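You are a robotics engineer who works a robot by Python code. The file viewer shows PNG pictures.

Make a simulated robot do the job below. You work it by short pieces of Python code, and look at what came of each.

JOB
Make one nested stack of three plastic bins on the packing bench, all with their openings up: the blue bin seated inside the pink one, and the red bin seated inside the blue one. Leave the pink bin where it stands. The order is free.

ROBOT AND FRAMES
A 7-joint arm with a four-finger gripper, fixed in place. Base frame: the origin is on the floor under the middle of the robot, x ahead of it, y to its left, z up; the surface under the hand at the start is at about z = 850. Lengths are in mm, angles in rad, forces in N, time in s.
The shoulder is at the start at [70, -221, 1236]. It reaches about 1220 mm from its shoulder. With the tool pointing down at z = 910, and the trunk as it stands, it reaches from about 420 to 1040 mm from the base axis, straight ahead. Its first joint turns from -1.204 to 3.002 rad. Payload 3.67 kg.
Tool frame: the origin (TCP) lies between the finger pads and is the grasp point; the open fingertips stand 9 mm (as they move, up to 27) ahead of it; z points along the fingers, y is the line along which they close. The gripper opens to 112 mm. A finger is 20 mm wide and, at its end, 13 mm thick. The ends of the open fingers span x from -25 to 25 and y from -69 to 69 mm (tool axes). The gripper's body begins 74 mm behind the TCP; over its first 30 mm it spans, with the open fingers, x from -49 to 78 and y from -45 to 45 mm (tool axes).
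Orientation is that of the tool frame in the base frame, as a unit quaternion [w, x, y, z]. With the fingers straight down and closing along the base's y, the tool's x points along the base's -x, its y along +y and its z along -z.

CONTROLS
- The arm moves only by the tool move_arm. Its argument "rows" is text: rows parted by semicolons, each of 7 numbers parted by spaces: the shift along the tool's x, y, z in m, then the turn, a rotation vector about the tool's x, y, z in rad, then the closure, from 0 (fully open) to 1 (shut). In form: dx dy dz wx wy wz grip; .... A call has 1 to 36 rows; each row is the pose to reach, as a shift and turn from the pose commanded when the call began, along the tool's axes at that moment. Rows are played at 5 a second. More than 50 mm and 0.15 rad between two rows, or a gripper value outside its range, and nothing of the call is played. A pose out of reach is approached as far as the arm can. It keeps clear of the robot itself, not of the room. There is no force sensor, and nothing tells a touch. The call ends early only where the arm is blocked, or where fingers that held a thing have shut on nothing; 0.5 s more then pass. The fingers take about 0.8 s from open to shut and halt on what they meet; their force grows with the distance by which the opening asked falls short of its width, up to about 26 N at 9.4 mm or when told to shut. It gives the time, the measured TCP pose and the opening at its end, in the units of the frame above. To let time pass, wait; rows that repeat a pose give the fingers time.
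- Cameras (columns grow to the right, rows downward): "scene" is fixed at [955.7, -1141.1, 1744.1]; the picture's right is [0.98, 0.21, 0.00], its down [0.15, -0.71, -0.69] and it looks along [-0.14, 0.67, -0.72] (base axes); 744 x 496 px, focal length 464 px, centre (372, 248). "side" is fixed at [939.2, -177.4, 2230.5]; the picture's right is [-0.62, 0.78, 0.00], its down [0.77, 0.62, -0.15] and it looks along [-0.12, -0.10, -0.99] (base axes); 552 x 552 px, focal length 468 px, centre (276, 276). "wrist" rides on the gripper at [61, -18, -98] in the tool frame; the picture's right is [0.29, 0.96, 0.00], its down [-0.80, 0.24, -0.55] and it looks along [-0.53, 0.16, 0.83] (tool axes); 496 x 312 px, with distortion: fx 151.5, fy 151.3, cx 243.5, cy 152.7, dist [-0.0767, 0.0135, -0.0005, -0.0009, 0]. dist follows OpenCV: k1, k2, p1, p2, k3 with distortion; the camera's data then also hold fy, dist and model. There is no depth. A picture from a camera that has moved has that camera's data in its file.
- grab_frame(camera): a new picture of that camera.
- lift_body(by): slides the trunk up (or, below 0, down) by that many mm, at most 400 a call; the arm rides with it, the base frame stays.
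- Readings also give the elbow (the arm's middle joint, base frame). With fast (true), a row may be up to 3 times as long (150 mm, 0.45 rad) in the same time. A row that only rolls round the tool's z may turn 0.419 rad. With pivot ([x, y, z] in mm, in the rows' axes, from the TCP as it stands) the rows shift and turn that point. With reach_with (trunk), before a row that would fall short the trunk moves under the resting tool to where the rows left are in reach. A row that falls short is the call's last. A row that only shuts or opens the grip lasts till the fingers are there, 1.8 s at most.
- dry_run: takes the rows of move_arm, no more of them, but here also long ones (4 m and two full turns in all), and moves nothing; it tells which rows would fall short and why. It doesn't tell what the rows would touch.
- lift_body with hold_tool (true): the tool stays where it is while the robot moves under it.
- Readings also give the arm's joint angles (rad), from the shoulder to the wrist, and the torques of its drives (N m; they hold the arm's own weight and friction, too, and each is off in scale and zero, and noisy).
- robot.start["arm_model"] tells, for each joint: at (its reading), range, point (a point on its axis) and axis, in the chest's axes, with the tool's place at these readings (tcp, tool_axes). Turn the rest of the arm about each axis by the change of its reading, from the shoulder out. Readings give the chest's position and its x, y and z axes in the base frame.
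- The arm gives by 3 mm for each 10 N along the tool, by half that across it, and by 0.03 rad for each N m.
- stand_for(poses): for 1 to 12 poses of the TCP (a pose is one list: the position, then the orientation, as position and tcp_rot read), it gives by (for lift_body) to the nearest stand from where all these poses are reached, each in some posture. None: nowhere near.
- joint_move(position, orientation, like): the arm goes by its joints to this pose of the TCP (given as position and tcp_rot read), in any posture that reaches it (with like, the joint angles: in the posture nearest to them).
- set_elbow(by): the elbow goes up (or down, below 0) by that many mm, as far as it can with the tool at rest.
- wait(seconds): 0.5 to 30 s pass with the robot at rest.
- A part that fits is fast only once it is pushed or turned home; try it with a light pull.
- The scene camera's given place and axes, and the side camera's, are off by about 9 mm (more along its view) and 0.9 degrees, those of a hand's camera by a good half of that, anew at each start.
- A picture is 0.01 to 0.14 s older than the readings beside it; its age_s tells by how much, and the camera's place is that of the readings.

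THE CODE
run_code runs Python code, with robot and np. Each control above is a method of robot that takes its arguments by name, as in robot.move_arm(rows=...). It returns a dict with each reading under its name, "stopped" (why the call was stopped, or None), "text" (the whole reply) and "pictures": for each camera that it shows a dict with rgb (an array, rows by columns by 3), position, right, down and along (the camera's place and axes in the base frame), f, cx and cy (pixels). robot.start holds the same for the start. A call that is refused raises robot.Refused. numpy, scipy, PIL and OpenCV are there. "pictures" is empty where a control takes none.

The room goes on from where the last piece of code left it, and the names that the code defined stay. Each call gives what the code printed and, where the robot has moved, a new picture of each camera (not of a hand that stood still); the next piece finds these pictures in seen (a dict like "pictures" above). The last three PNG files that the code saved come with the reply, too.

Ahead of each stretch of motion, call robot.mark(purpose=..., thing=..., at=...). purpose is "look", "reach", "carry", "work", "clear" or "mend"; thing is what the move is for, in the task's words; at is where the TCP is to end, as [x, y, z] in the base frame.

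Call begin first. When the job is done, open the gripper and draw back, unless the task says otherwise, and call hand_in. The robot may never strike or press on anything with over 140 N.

Request:
begin()

```text
The code runs in /workdir/runs/start0.
clock: 0.0
position: [547.9, -385.2, 1284.5]
tcp_rot: [0.001, 0.0, 1.0, 0.0]
opening: 112.0
joint angles: [2.96, -0.168, -0.482, 2.077, 0.278, -0.995, -0.609]
joint torques: [25.22, -2.27, -3.82, -13.86, -0.04, 0.04, 0.03]
elbow: [192.8, -150.2, 1735.5]
trunk travel left (down, up): [-684.0, 156.0]
chest position: [-0.2, -0.9, 1236.6]
chest axes: [[1.0, -0.0002, -0.0001], [0.0002, 1.0, 0.0003], [0.0001, -0.0003, 1.0]]
at 0 s; pictures: scene, wrist, side
```

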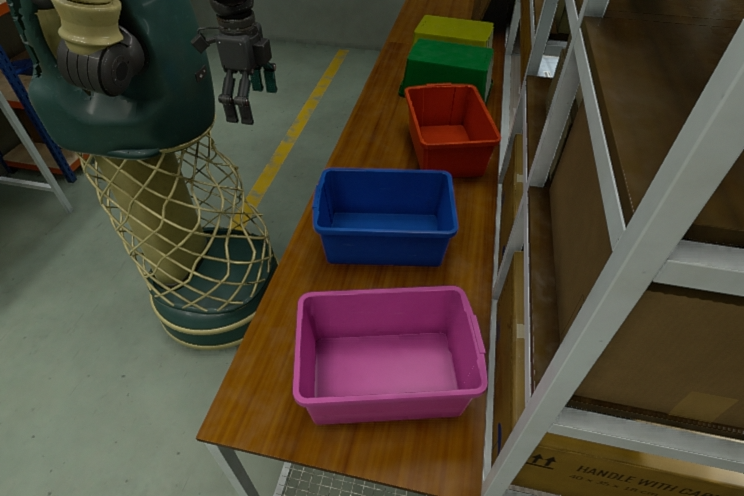

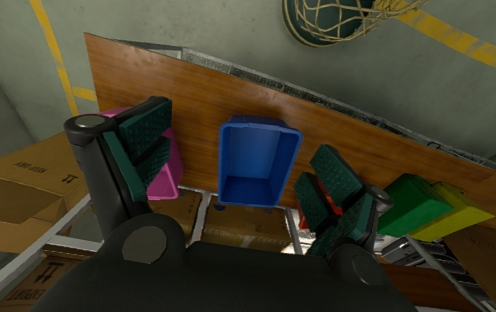

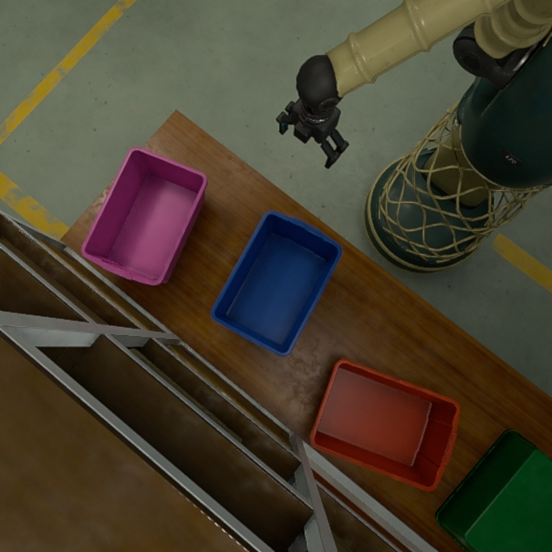

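```python
from PIL import Image
import cv2
s=robot.start
for k,v in s.items():
    if k!='pictures': print(k,v)
P=s['pictures']
for k,v in P.items():
    print(k,{a:b for a,b in v.items() if a!='rgb'})
def up(img,box,sc,name):
    im=Image.fromarray(img).crop(box); im=im.resize((int(im.width*sc),int(im.height*sc)),Image.BICUBIC); im.save(name)
up(P['scene']['rgb'],(270,150,520,440),4,'a.png')
up(P['side']['rgb'],(60,130,360,370),4,'b.png')
up(P['side']['rgb'],(290,330,552,552),4,'c.png')
```

```text
stopped None
text clock: 0.0
position: [547.9, -385.2, 1284.5]
tcp_rot: [0.001, 0.0, 1.0, 0.0]
opening: 112.0
joint angles: [2.96, -0.168, -0.482, 2.077, 0.278, -0.995, -0.609]
joint torques: [25.22, -2.27, -3.82, -13.86, -0.04, 0.04, 0.03]
elbow: [192.8, -150.2, 1735.5]
trunk travel left (down, up): [-684.0, 156.0]
chest position: [-0.2, -0.9, 1236.6]
chest axes: [[1.0, -0.0002, -0.0001], [0.0002, 1.0, 0.0003], [0.0001, -0.0003, 1.0]]
clock 0.0
position [547.9, -385.2, 1284.5]
tcp_rot [0.001, 0.0, 1.0, 0.0]
opening 112.0
joint angles [2.96, -0.168, -0.482, 2.077, 0.278, -0.995, -0.609]
joint torques [25.22, -2.27, -3.82, -13.86, -0.04, 0.04, 0.03]
elbow [192.8, -150.2, 1735.5]
trunk travel left (down, up) [-684.0, 156.0]
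chest position [-0.2, -0.9, 1236.6]
chest axes [[1.0, -0.0002, -0.0001], [0.0002, 1.0, 0.0003], [0.0001, -0.0003, 1.0]]
arm_model {'at': [2.96008, -0.16738, -0.48136, 2.07624, 0.27681, -0.99519, -0.60947], 'range': [[-1.15192, 2.96706], [-0.40143, 2.56563], [-2.56563, 2.56563], [0.03491, 2.51327], [-2.86234, 2.86234], [-2.00713, 2.00713], [-3.00197, 3.00197]], 'point': [[69.9, -135.8, 0.1], [69.9, -221.1, 0.2], [97.6, -195.1, 151.4], [194.8, -151.0, 501.4], [321.9, -227.6, 447.5], [546.7, -384.3, 270.2], [546.8, -384.4, 215.2]], 'axis': [[0.0, -1.0, 0.0003], [0.9836, -0.0001, -0.1805], [0.178, 0.1668, 0.9698], [0.4288, 0.8739, -0.229], [0.6887, -0.4803, -0.5431], [-0.5722, -0.8201, -0.0004], [0.0015, -0.0005, -1.0]], 'slides': [False, False, False, False, False, False, False], 'tcp': [547.1, -384.5, 48.7], 'tool_axes': [[-1.0, -0.0003, -0.0015], [-0.0003, 1.0, -0.0005], [0.0015, -0.0005, -1.0]]}
scene {'position': array([  955.7, -1141.1,  1744.1]), 'right': array([0.9787, 0.2051, 0.    ]), 'down': array([ 0.1487, -0.7093, -0.689 ]), 'along': array([-0.1413,  0.6744, -0.7247]), 'f': 463.5, 'cx': 372.0, 'cy': 248.0, 'age_s': 0.054}
wrist {'position': array([ 487.2, -403.3, 1382.8]), 'right': array([-2.882e-01,  9.576e-01, -3.000e-04]), 'down': array([0.7959, 0.2397, 0.556 ]), 'along': array([ 0.5324,  0.16  , -0.8311]), 'f': 151.5, 'cx': 243.5, 'cy': 152.7, 'fy': 151.3, 'dist': array([-0.0767,  0.0135, -0.0005, -0.0009,  0.    ]), 'model': 'radial', 'age_s': 0.052}
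side {'position': array([ 939.2, -177.4, 2230.5]), 'right': array([-0.624 ,  0.7814,  0.    ]), 'down': array([ 0.7723,  0.6167, -0.1524]), 'along': array([-0.1191, -0.0951, -0.9883]), 'f': 468.4, 'cx': 276.0, 'cy': 276.0, 'age_s': 0.034}
at 0 s; pictures: a.png, b.png, c.png
```

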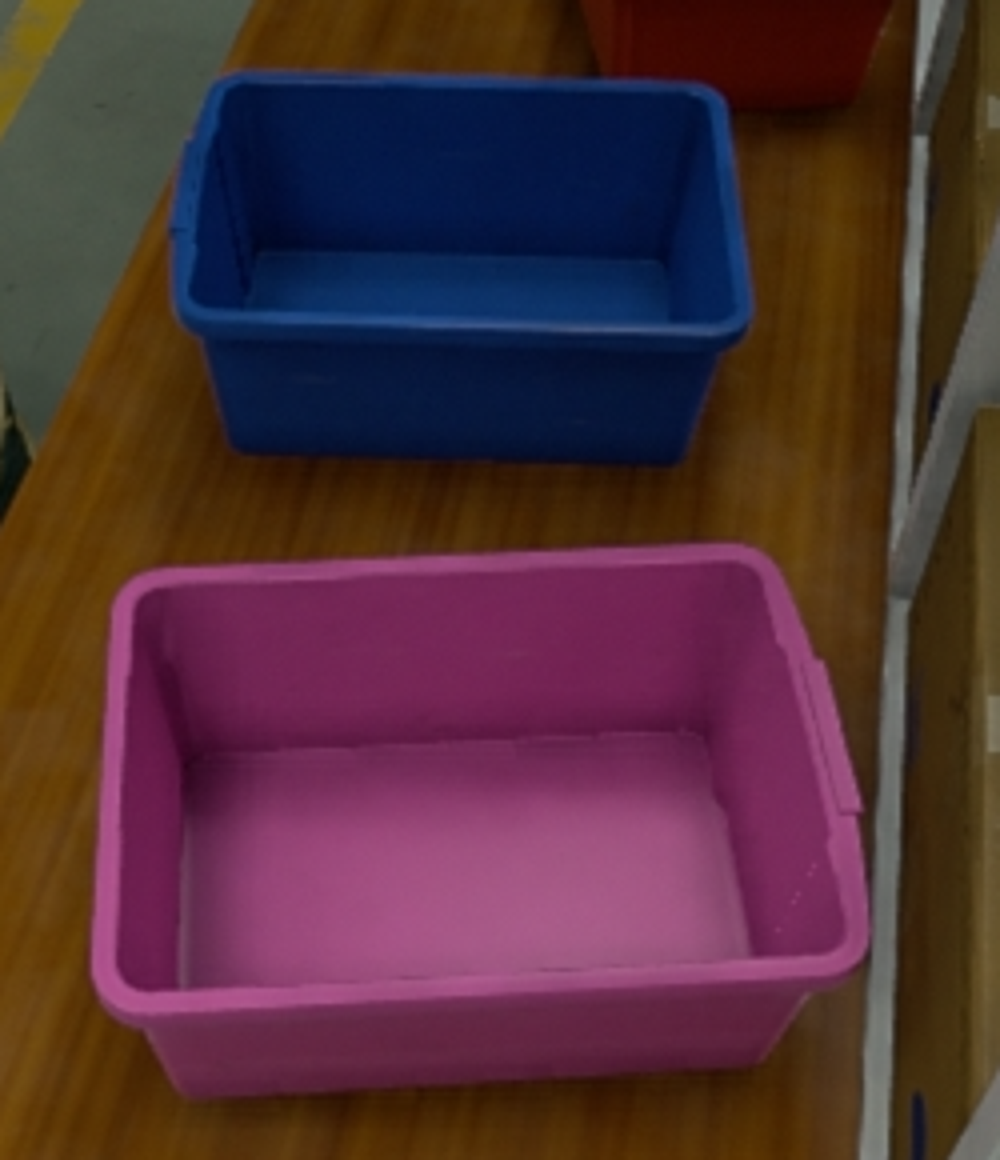

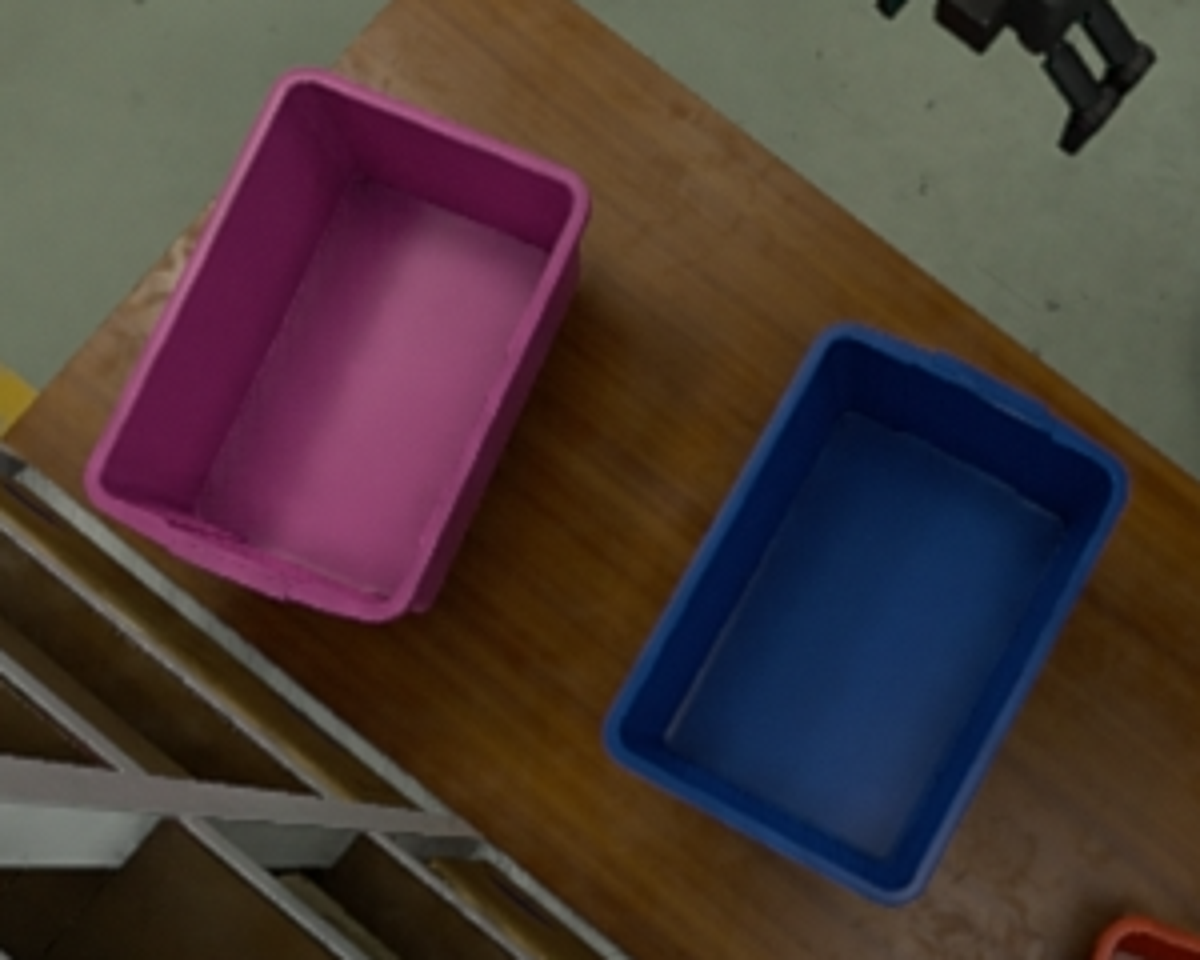

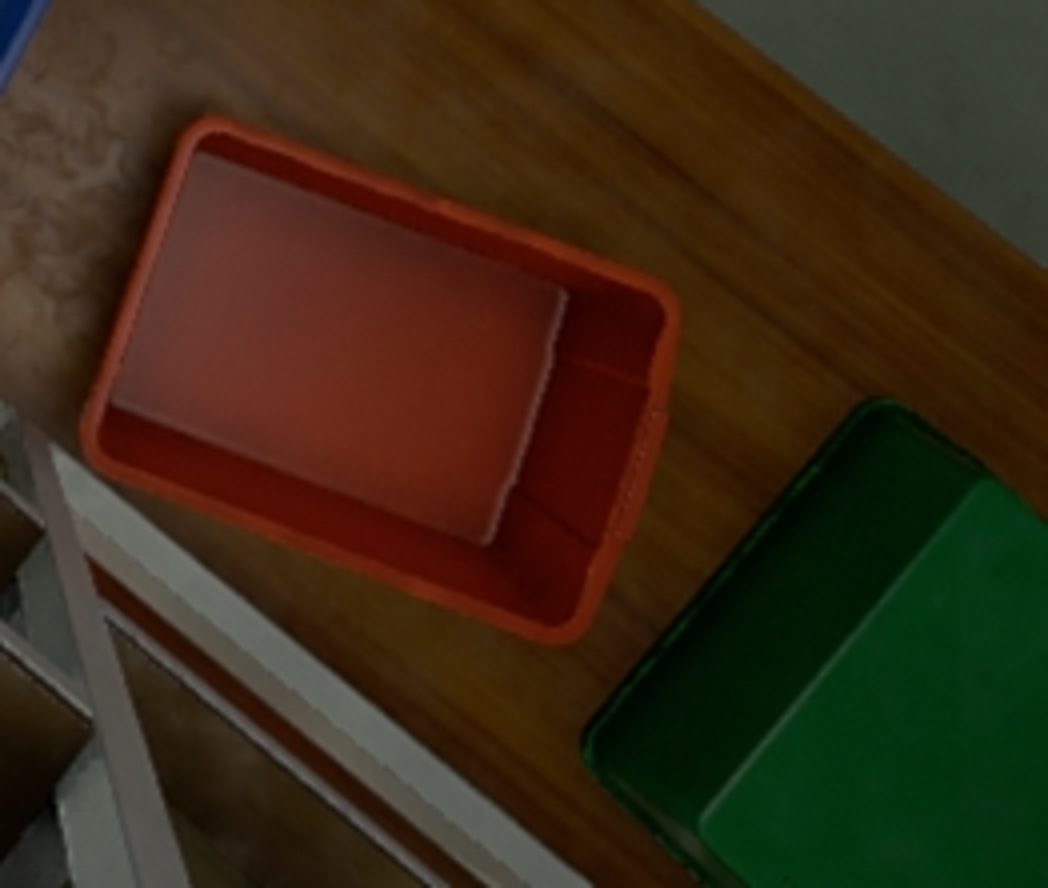

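```python
def avg(cam,n=8):
    fr=[robot.grab_frame(camera=cam)['pictures'][cam] for _ in range(n)]
    d=dict(fr[-1]); d['rgb']=np.mean([f['rgb'].astype(float) for f in fr],0)
    return d
A={c:avg(c) for c in ['scene','side','wrist']}
def up(img,box,sc,name,gam=1.0):
    img=(255*(np.clip(img,0,255)/255.)**gam).astype(np.uint8)
    im=Image.fromarray(img).crop(box); im=im.resize((int(im.width*sc),int(im.height*sc)),Image.LANCZOS); im.save(name)
up(A['scene']['rgb'],(380,0,540,190),6,'a.png',0.6)
up(A['wrist']['rgb'],(190,90,330,230),7,'b.png',0.6)
up(A['scene']['rgb'],(170,0,310,140),7,'c.png',0.6)
print(robot.grab_frame(camera='side')['text'])
```

```text
taken
at 0 s; pictures: a.png, b.png, c.png
```

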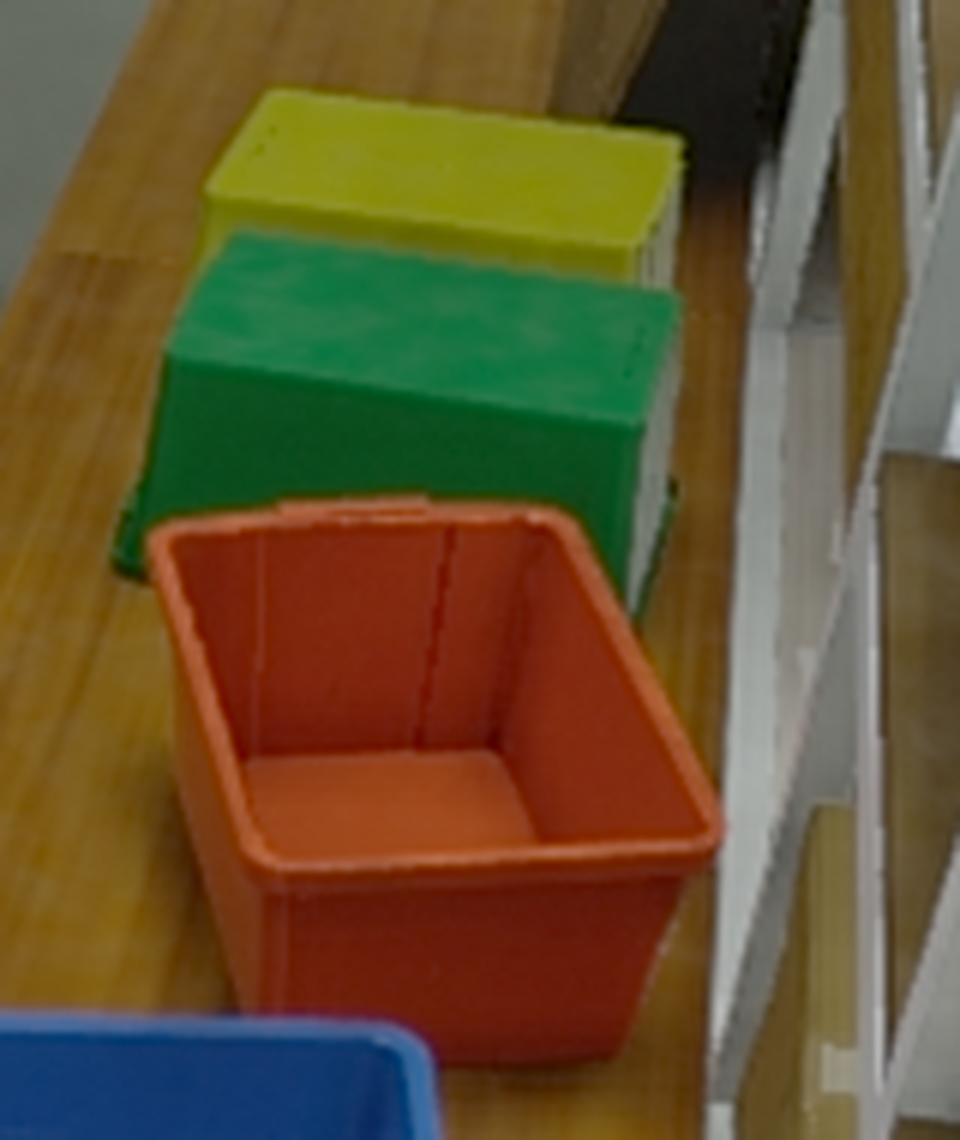

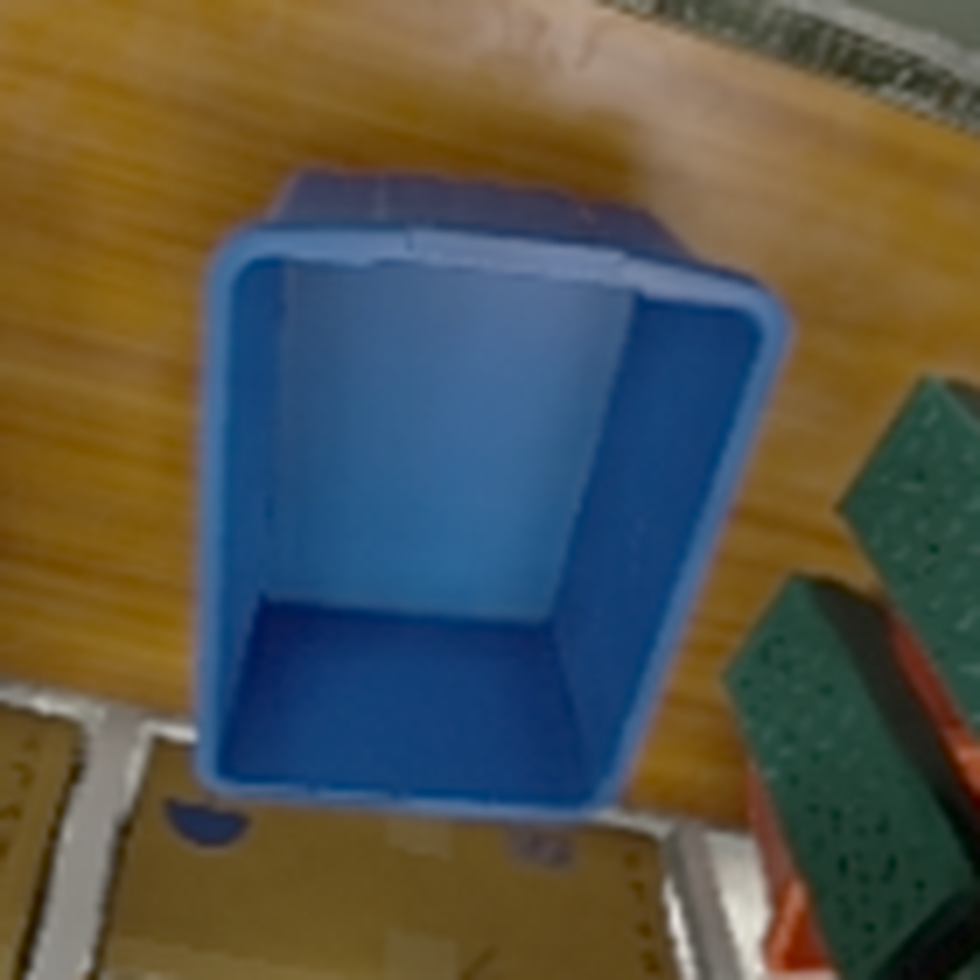

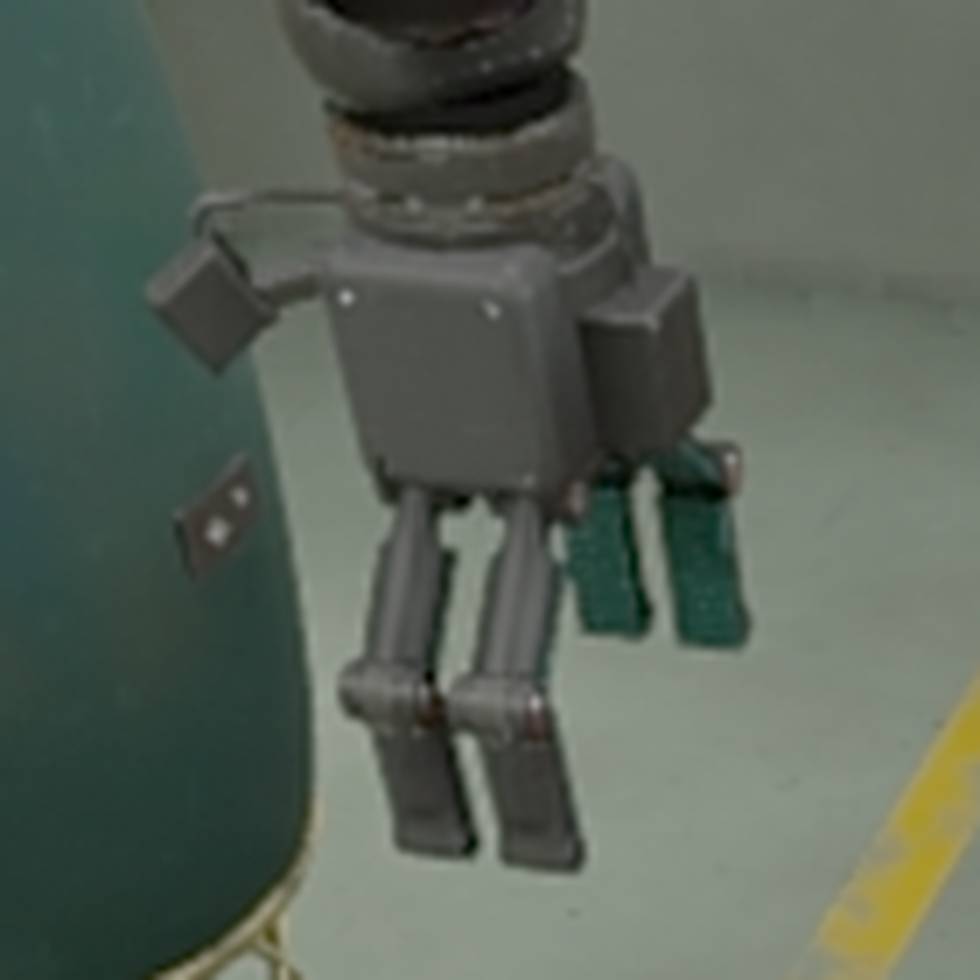

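```python
from scipy.spatial.transform import Rotation as Rot
from scipy.optimize import least_squares
def camR(c): 
    M=np.array([c['right'],c['down'],c['along']],float); U,_,Vt=np.linalg.svd(M); return U@Vt
def proj(c,X):
    X=np.atleast_2d(np.array(X,float)); q=(X-c['position'])@camR(c).T
    x=q[:,0]/q[:,2]; y=q[:,1]/q[:,2]
    if 'dist' in c:
        k1,k2,p1,p2,k3=c['dist']; r2=x*x+y*y; d=1+k1*r2+k2*r2*r2+k3*r2**3
        x,y=x*d+2*p1*x*y+p2*(r2+2*x*x), y*d+p1*(r2+2*y*y)+2*p2*x*y
    return np.c_[c['f']*x+c['cx'],c.get('fy',c['f'])*y+c['cy']]
def ray(c,uv):
    uv=np.atleast_2d(np.array(uv,float))
    K=np.array([[c['f'],0,c['cx']],[0,c.get('fy',c['f']),c['cy']],[0,0,1]])
    n=cv2.undistortPointsIter(uv.reshape(-1,1,2),K,np.array(c.get('dist',np.zeros(5)),float),None,None,(3,100,1e-9)).reshape(-1,2)
    d=np.c_[n,np.ones(len(n))]@camR(c); return d/np.linalg.norm(d,axis=1)[:,None]
def onz(c,uv,z):
    d=ray(c,uv); return c['position']+d*((z-c['position'][2])/d[:,2])[:,None]
def tri(obs):
    M=np.zeros((3,3));b=np.zeros(3)
    for c,uv in obs:
        d=ray(c,uv)[0];Q=np.eye(3)-np.outer(d,d);M+=Q;b+=Q@c['position']
    X=np.linalg.solve(M,b); return X,[np.round(proj(c,X)[0]-uv,1) for c,uv in obs]
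sa=lambda x,y:np.array([270+x/4,150+y/4]); sb=lambda x,y:np.array([60+x/4,130+y/4]); sc=lambda x,y:np.array([290+x/4,330+y/4]); sd=lambda x,y:np.array([380+x/6,y/6]); sw=lambda x,y:np.array([190+x/7,90+y/7])
np.set_printoptions(suppress=True,precision=2)
pts={'pink':[(sa(110,1000),sb(295,75)),(sa(128,582),sb(578,185)),(sa(757,553),sb(395,610)),(sa(850,960),sb(95,495))],
'blue':[(sa(187,312),sb(840,333)),(sa(222,80),sb(1120,472)),(sa(717,92),sb(905,895)),(sa(740,325),sb(613,748))],
'red':[(sd(262,868),sc(203,125)),(sd(158,535),sc(670,298)),(sd(562,515),sc(570,635)),(sd(713,840),sc(92,455))]}
for k,v in pts.items():
    Xs=[]
    for a,b in v:
        X,e=tri([(A['scene'],a),(A['side'],b)]); print(k,X,e); Xs.append(X)
    Xs=np.array(Xs); print(Xs.mean(0),np.linalg.norm(Xs-np.roll(Xs,1,0),axis=1))
print('table corner',tri([(A['scene'],np.array([197,438.])),(A['side'],np.array([176.5,110]))]))
print('pink floor',tri([(A['scene'],sa(700,735)),(A['side'],sb(405,600))]))
print('blue floor',tri([(A['scene'],sa(667,260)),(A['side'],sb(885,858))]),tri([(A['scene'],sa(260,252)),(A['side'],sb(1062,520))]))
print('red floor',tri([(A['scene'],sd(495,752)),(A['side'],sc(488,543))]))
```

```text
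pink [ 760.27 -823.69 1005.86] [array([-0.8, -0.1]), array([-0.2,  0.4])]
pink [ 701.82 -616.96 1013.8 ] [array([-1.1, -0.2]), array([-0.4,  0.7])]
pink [1003.38 -526.91 1004.22] [array([-2.5, -0.3]), array([-1.3,  1.4])]
pink [1065.45 -737.1   996.9 ] [array([-0.1, -0. ]), array([-0.,  0.])]
[ 882.73 -676.17 1005.2 ] [317.35 214.98 314.87 219.29]
blue [ 670.32 -414.94 1002.86] [array([-1.4, -0.3]), array([-0.6,  1. ])]
blue [ 631.8  -208.15 1010.21] [array([-1.8, -0.4]), array([-0.9,  1.5])]
blue [ 943.34 -147.93 1004.44] [array([-3.7, -0.5]), array([-2.3,  3. ])]
blue [ 982.4  -356.71  998.94] [array([-1.6, -0.2]), array([-0.9,  1.1])]
[ 806.97 -281.93 1004.11] [317.48 210.48 317.36 212.47]
red [865.59 -25.62 999.51] [array([-1.7, -0.3]), array([-1.1,  1.5])]
red [ 768.15  271.17 1004.77] [array([-1.9, -0.3]), array([-1.4,  2. ])]
red [ 977.25  340.04 1003.63] [array([-3.4, -0.3]), array([-2.7,  3.7])]
red [1072.22   44.19  997.27] [array([-1.8, -0.1]), array([-1.3,  1.6])]
[ 920.8   157.45 1001.29] [218.11 312.42 220.16 310.79]
table corner (array([ 562.42, -875.35,  869.3 ]), [array([-1.3, -0.2]), array([-0.3,  0.7])])
pink floor (array([ 995.28, -560.18,  883.8 ]), [array([-0.5, -0.1]), array([-0.3,  0.3])])
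blue floor (array([ 928.88, -172.18,  875.36]), [array([-2.6, -0.4]), array([-1.6,  2. ])]) (array([ 653.11, -223.05,  876.73]), [array([-1.7, -0.4]), array([-0.9,  1.4])])
red floor (array([964.07, 318.21, 866.73]), [array([-2.5, -0.3]), array([-1.8,  2.5])])
at 0 s; pictures: none, as the robot has not moved
```

```python
from PIL import ImageDraw
def q2R(q): return Rot.from_quat([q[1],q[2],q[3],q[0]]).as_matrix()
def R2q(R): q=Rot.from_matrix(R).as_quat(); return [q[3],q[0],q[1],q[2]]
def show(c,box,sc,name,pts=(),lines=(),gam=0.6,grid=None):
    img=(255*(np.clip(c['rgb'],0,255)/255.)**gam).astype(np.uint8)
    im=Image.fromarray(img).crop(box); im=im.resize((int(im.width*sc),int(im.height*sc)),Image.LANCZOS); d=ImageDraw.Draw(im)
    o=np.array(box[:2])
    for L in lines:
        col=(255,255,0)
        if isinstance(L,tuple): L,col=L
        uv=(proj(c,L)-o)*sc; d.line([tuple(p) for p in uv],fill=col,width=1)
    if len(pts):
        for p in (proj(c,pts)-o)*sc: d.ellipse([p[0]-2,p[1]-2,p[0]+2,p[1]+2],fill=(255,0,0))
    im.save(name)
R0=q2R(s['tcp_rot']);p0=np.array(s['position'])
tips=np.array([[x,y,9] for x in(-25,-5,5,25) for y in(-69,-56,56,69)],float)
T=tips@R0.T+p0
show(A['scene'],(205,60,295,140),12,'a.png',T)
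show(A['side'],(265,85,360,180),11,'b.png',T)
show(A['wrist'],(40,70,420,290),3.5,'c.png',T)
```

```text
at 0 s; pictures: a.png, b.png, c.png
```

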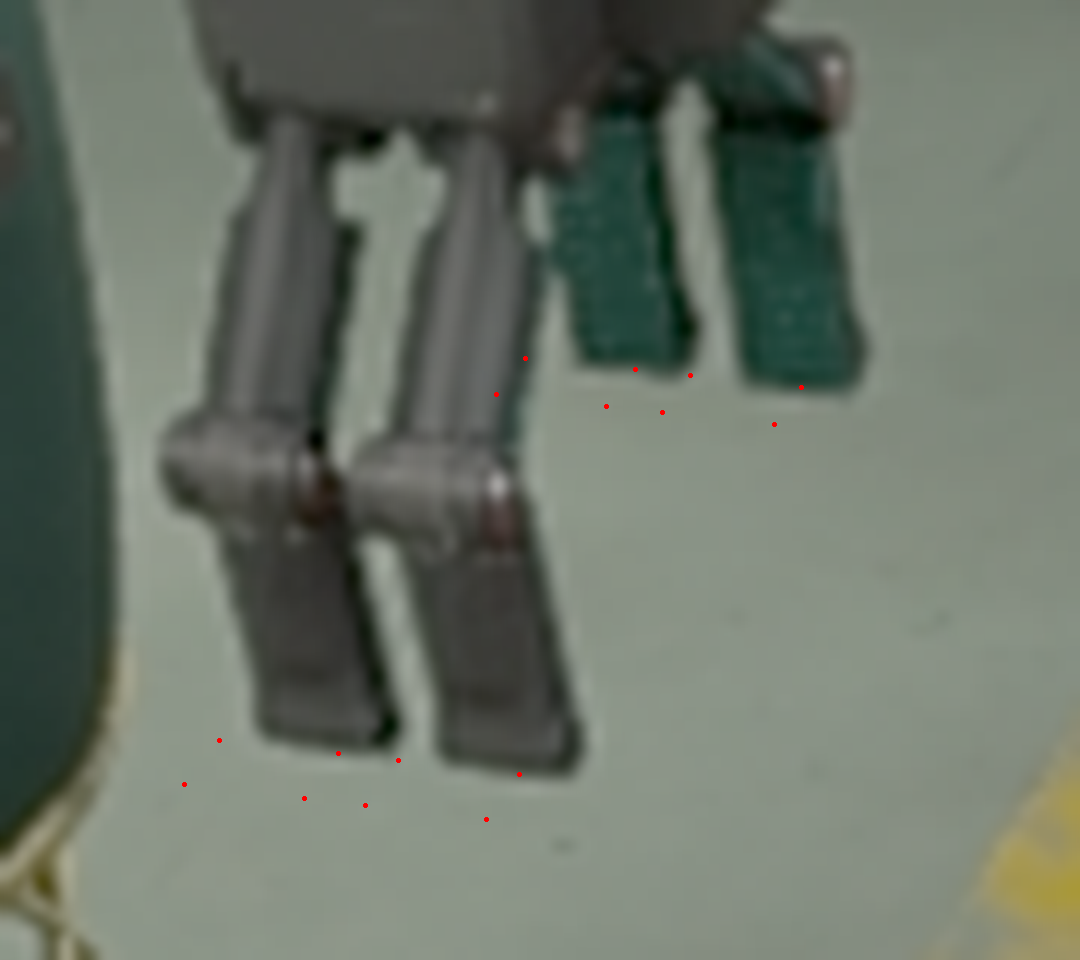

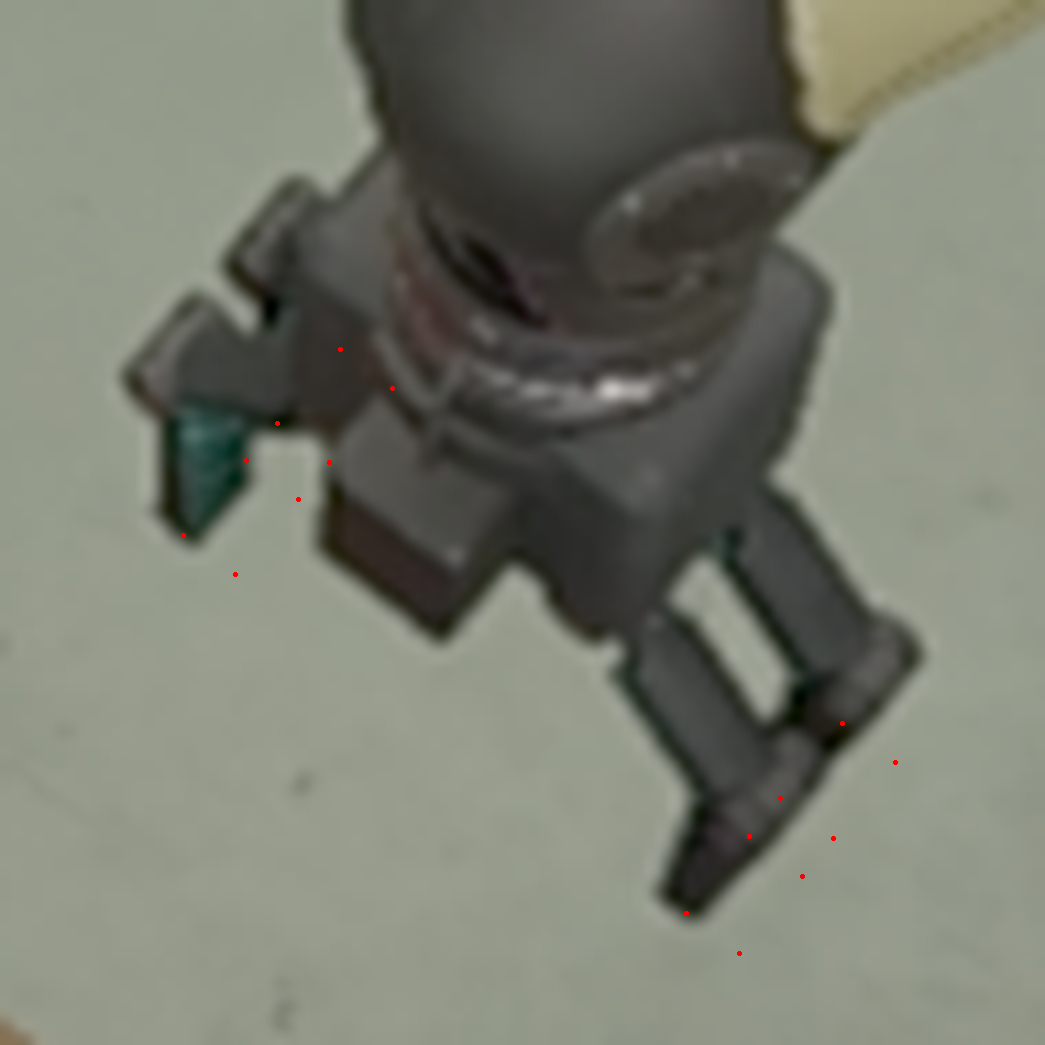

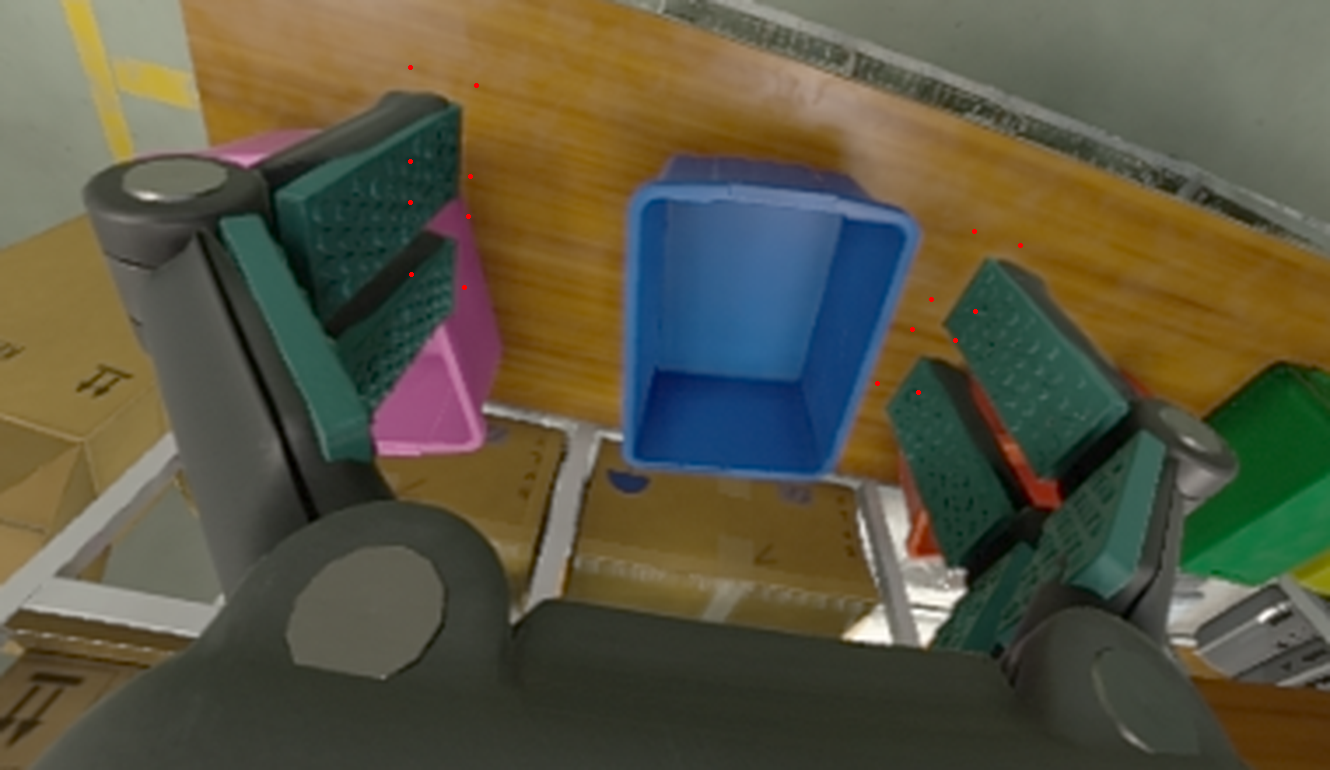

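```python
from scipy.ndimage import map_coordinates, gaussian_filter
from scipy.spatial import ConvexHull
def corr(c,e):
    Rc=camR(c); R2=Rot.from_rotvec(np.array(e[3:])/1000.).as_matrix()@Rc
    d=dict(c); d['position']=c['position']+np.array(e[:3])@Rc; d['right'],d['down'],d['along']=R2; return d
def outline(a0,a1,b,r,g,z,n=14):
    # a0: half length at plain end, a1 at tab end (corner), g bulge
    P=[]
    t=np.linspace(0,1,n,endpoint=False); tc=np.linspace(0,np.pi/2,4,endpoint=False); tl=np.linspace(0,1,int(n*1.5),endpoint=False)
    P+= [(a1+g*(1-(2*x-1)**2),(b-r)*(2*x-1)) for x in t]
    P+= [(a1-r+r*np.cos(x),b-r+r*np.sin(x)) for x in tc]
    P+= [(a1-r-(a1+a0-2*r)*x,b) for x in tl]
    P+= [(-a0+r-r*np.sin(x),b-r+r*np.cos(x)) for x in tc]
    P+= [(-a0,(b-r)*(1-2*x)) for x in t]
    P+= [(-a0+r-r*np.cos(x),-b+r-r*np.sin(x)) for x in tc]
    P+= [(-a0+r+(a1+a0-2*r)*x,-b) for x in tl]
    P+= [(a1-r+r*np.sin(x),-b+r-r*np.cos(x)) for x in tc]
    P=np.array(P); return np.c_[P,np.full(len(P),z)]
Rz=lambda d: Rot.from_euler('z',d,degrees=True).as_matrix()
ta=lambda x,y:np.array([205+x/12,60+y/12]); tb=lambda x,y:np.array([265+x/11,85+y/11]); tw=lambda x,y:np.array([40+x/3.5,70+y/3.5])
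W=lambda x,y,z:np.array([x,y,z])@R0.T+p0
known=[('scene',W(25,-68,8),ta(260,738)),('scene',W(5,-68,8),ta(385,750)),('scene',W(-5,-68,8),ta(443,760)),('scene',W(-25,-68,8),ta(570,775)),
('scene',W(25,56,8),ta(578,365)),('scene',W(5,56,8),ta(685,372)),('scene',W(-5,56,8),ta(745,383)),('scene',W(-25,56,8),ta(852,390)),
('side',W(-25,-56,8),tb(192,546)),('side',W(-25,68,8),tb(697,921)),('side',W(-25,-68,8),tb(155,514)),('side',W(-25,56,8),tb(655,893))]
wr={'blue':[sw(228,250),sw(777,310),sw(603,805),sw(210,780)]}
def res(x):
    C={k:corr(A[k],x[6*i:6*i+6]) for i,k in enumerate(['scene','side','wrist'])}
    r=list(x[0:3]/[6,6,9])+list(x[3:6]/10)+list(x[6:9]/[6,6,9])+list(x[9:12]/10)+list(x[12:15]/3.5)+list(x[15:18]/6)
    for k,X,uv in known: r+=list((proj(C[k],X)[0]-uv)/1.0)
    a,b,z=x[18:21]
    for i,k in enumerate(pts):
        cx,cy,th=x[21+3*i:24+3*i]
        X=np.array([[-a,-b,z],[-a,b,z],[a,b,z],[a,-b,z]]) if k!='red' else np.array([[-a,b,z],[a,b,z],[a,-b,z],[-a,-b,z]])
        X=X@Rz(th).T+[cx,cy,0]
        r+=list(((proj(C['scene'],X)-[p[0] for p in pts[k]])/0.8).ravel())+list(((proj(C['side'],X)-[p[1] for p in pts[k]])/0.8).ravel())
        if k in wr: r+=list(((proj(C['wrist'],X)-wr[k])/0.8).ravel())
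    X=x[30:33]; r.append((X[2]-850)/4)
    for k,uv in (('scene',[196.5,438]),('side',[176.5,110]),('wrist',[83.5,32.5])): r+=list((proj(C[k],X)[0]-uv)/1)
    return np.array(r)
x0=np.r_[np.zeros(18),158,108,1000,883,-676,16,807,-282,11,921,157,108,562,-875,850]
o=least_squares(res,x0); x=o.x; print(x[:18].reshape(3,6),x[18:],o.cost); print(o.fun)
print(np.sqrt(np.diag(np.linalg.inv(o.jac.T@o.jac)))[18:])
xp=x.copy()
```

```text
[[-6.79  0.92 -0.22  0.81  1.62 14.98]
 [ 1.59  2.41 -4.91  2.27 -4.92 -1.74]
 [-1.63 -3.35  3.24 -3.15  0.79  2.48]] [ 160.13  110.    993.75  877.96 -671.95   16.37  799.81 -273.64   10.88
  913.19  170.88  108.21  554.21 -876.38  849.59] 29.48681423433578
[-1.13  0.15 -0.02  0.08  0.16  1.5   0.27  0.4  -0.55  0.23 -0.49 -0.17
 -0.47 -0.96  0.93 -0.53  0.13  0.41  0.14  0.09 -0.26  0.41 -0.06  0.24
 -0.53  0.32 -0.43 -0.54 -0.13 -0.01 -0.51 -0.37 -0.13  0.16  0.6   0.76
  0.03  0.69 -0.37  0.41 -0.58 -0.09 -0.02 -0.26  0.22  1.49 -1.05  1.23
  0.81 -1.54 -0.44 -0.39  1.62  0.84 -0.72  0.82 -0.16 -1.33  0.56 -0.49
  1.04 -0.05 -2.39 -0.03  0.31  0.03 -1.31 -1.25  1.16  0.99  0.29  1.77
 -0.79 -1.12  0.22  0.09 -0.6  -0.88 -0.8   0.05  0.71 -0.02  1.13 -0.91
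  1.45 -0.27 -1.46  0.63  1.53  0.26  0.19 -0.92  0.96 -0.37  0.35  0.14
 -0.43 -1.01 -0.1  -0.51 -0.19 -0.48  0.34  0.17  0.19]
[0.91 0.69 2.38 2.37 2.51 0.3  1.93 2.04 0.3  3.16 4.04 0.33 2.96 3.19
 3.14]
at 0 s; pictures: none, as the robot has not moved
```

```python
C={k:corr(A[k],xp[6*i:6*i+6]) for i,k in enumerate(['scene','side','wrist'])}
pose={'pink':[877.96,-671.95,16.37],'blue':[799.81,-273.64,190.88],'red':[913.19,170.88,108.21]}
def rect_view(c,k,z,name=None,sc=3,gam=0.6,ext=(200,150)):
    cx,cy,th=pose[k]
    u,v=np.meshgrid(np.arange(-ext[0]*sc,ext[0]*sc)/sc,-np.arange(-ext[1]*sc,ext[1]*sc)/sc)
    X=np.c_[u.ravel(),v.ravel(),np.zeros(u.size)]@Rz(th).T+[cx,cy,z]
    uv=(proj(c,X)-0.5).astype(np.float32).reshape(*u.shape,2)
    img=(255*(np.clip(c['rgb'],0,255)/255.)**gam).astype(np.uint8)
    o=cv2.remap(img,uv[...,0],uv[...,1],cv2.INTER_LANCZOS4)
    for a in range(-ext[0],ext[0],10):
        for b in range(-ext[1],ext[1],10):
            cv2.circle(o,(int((a+ext[0])*sc),int((b+ext[1])*sc)),2 if a%50==0 and b%50==0 else 0,(255,255,0),-1)
    if name: Image.fromarray(o).save(name)
    return o
Image.fromarray(np.vstack([np.hstack([rect_view(C['side'],k,z,sc=1.8) for z in(993.7,853)]) for k in pose])).save('a.png')
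Image.fromarray(np.vstack([np.hstack([rect_view(C['scene'],k,z,sc=1.8) for z in(993.7,852)]) for k in pose])).save('b.png')
```

```text
at 0 s; pictures: a.png, b.png
```

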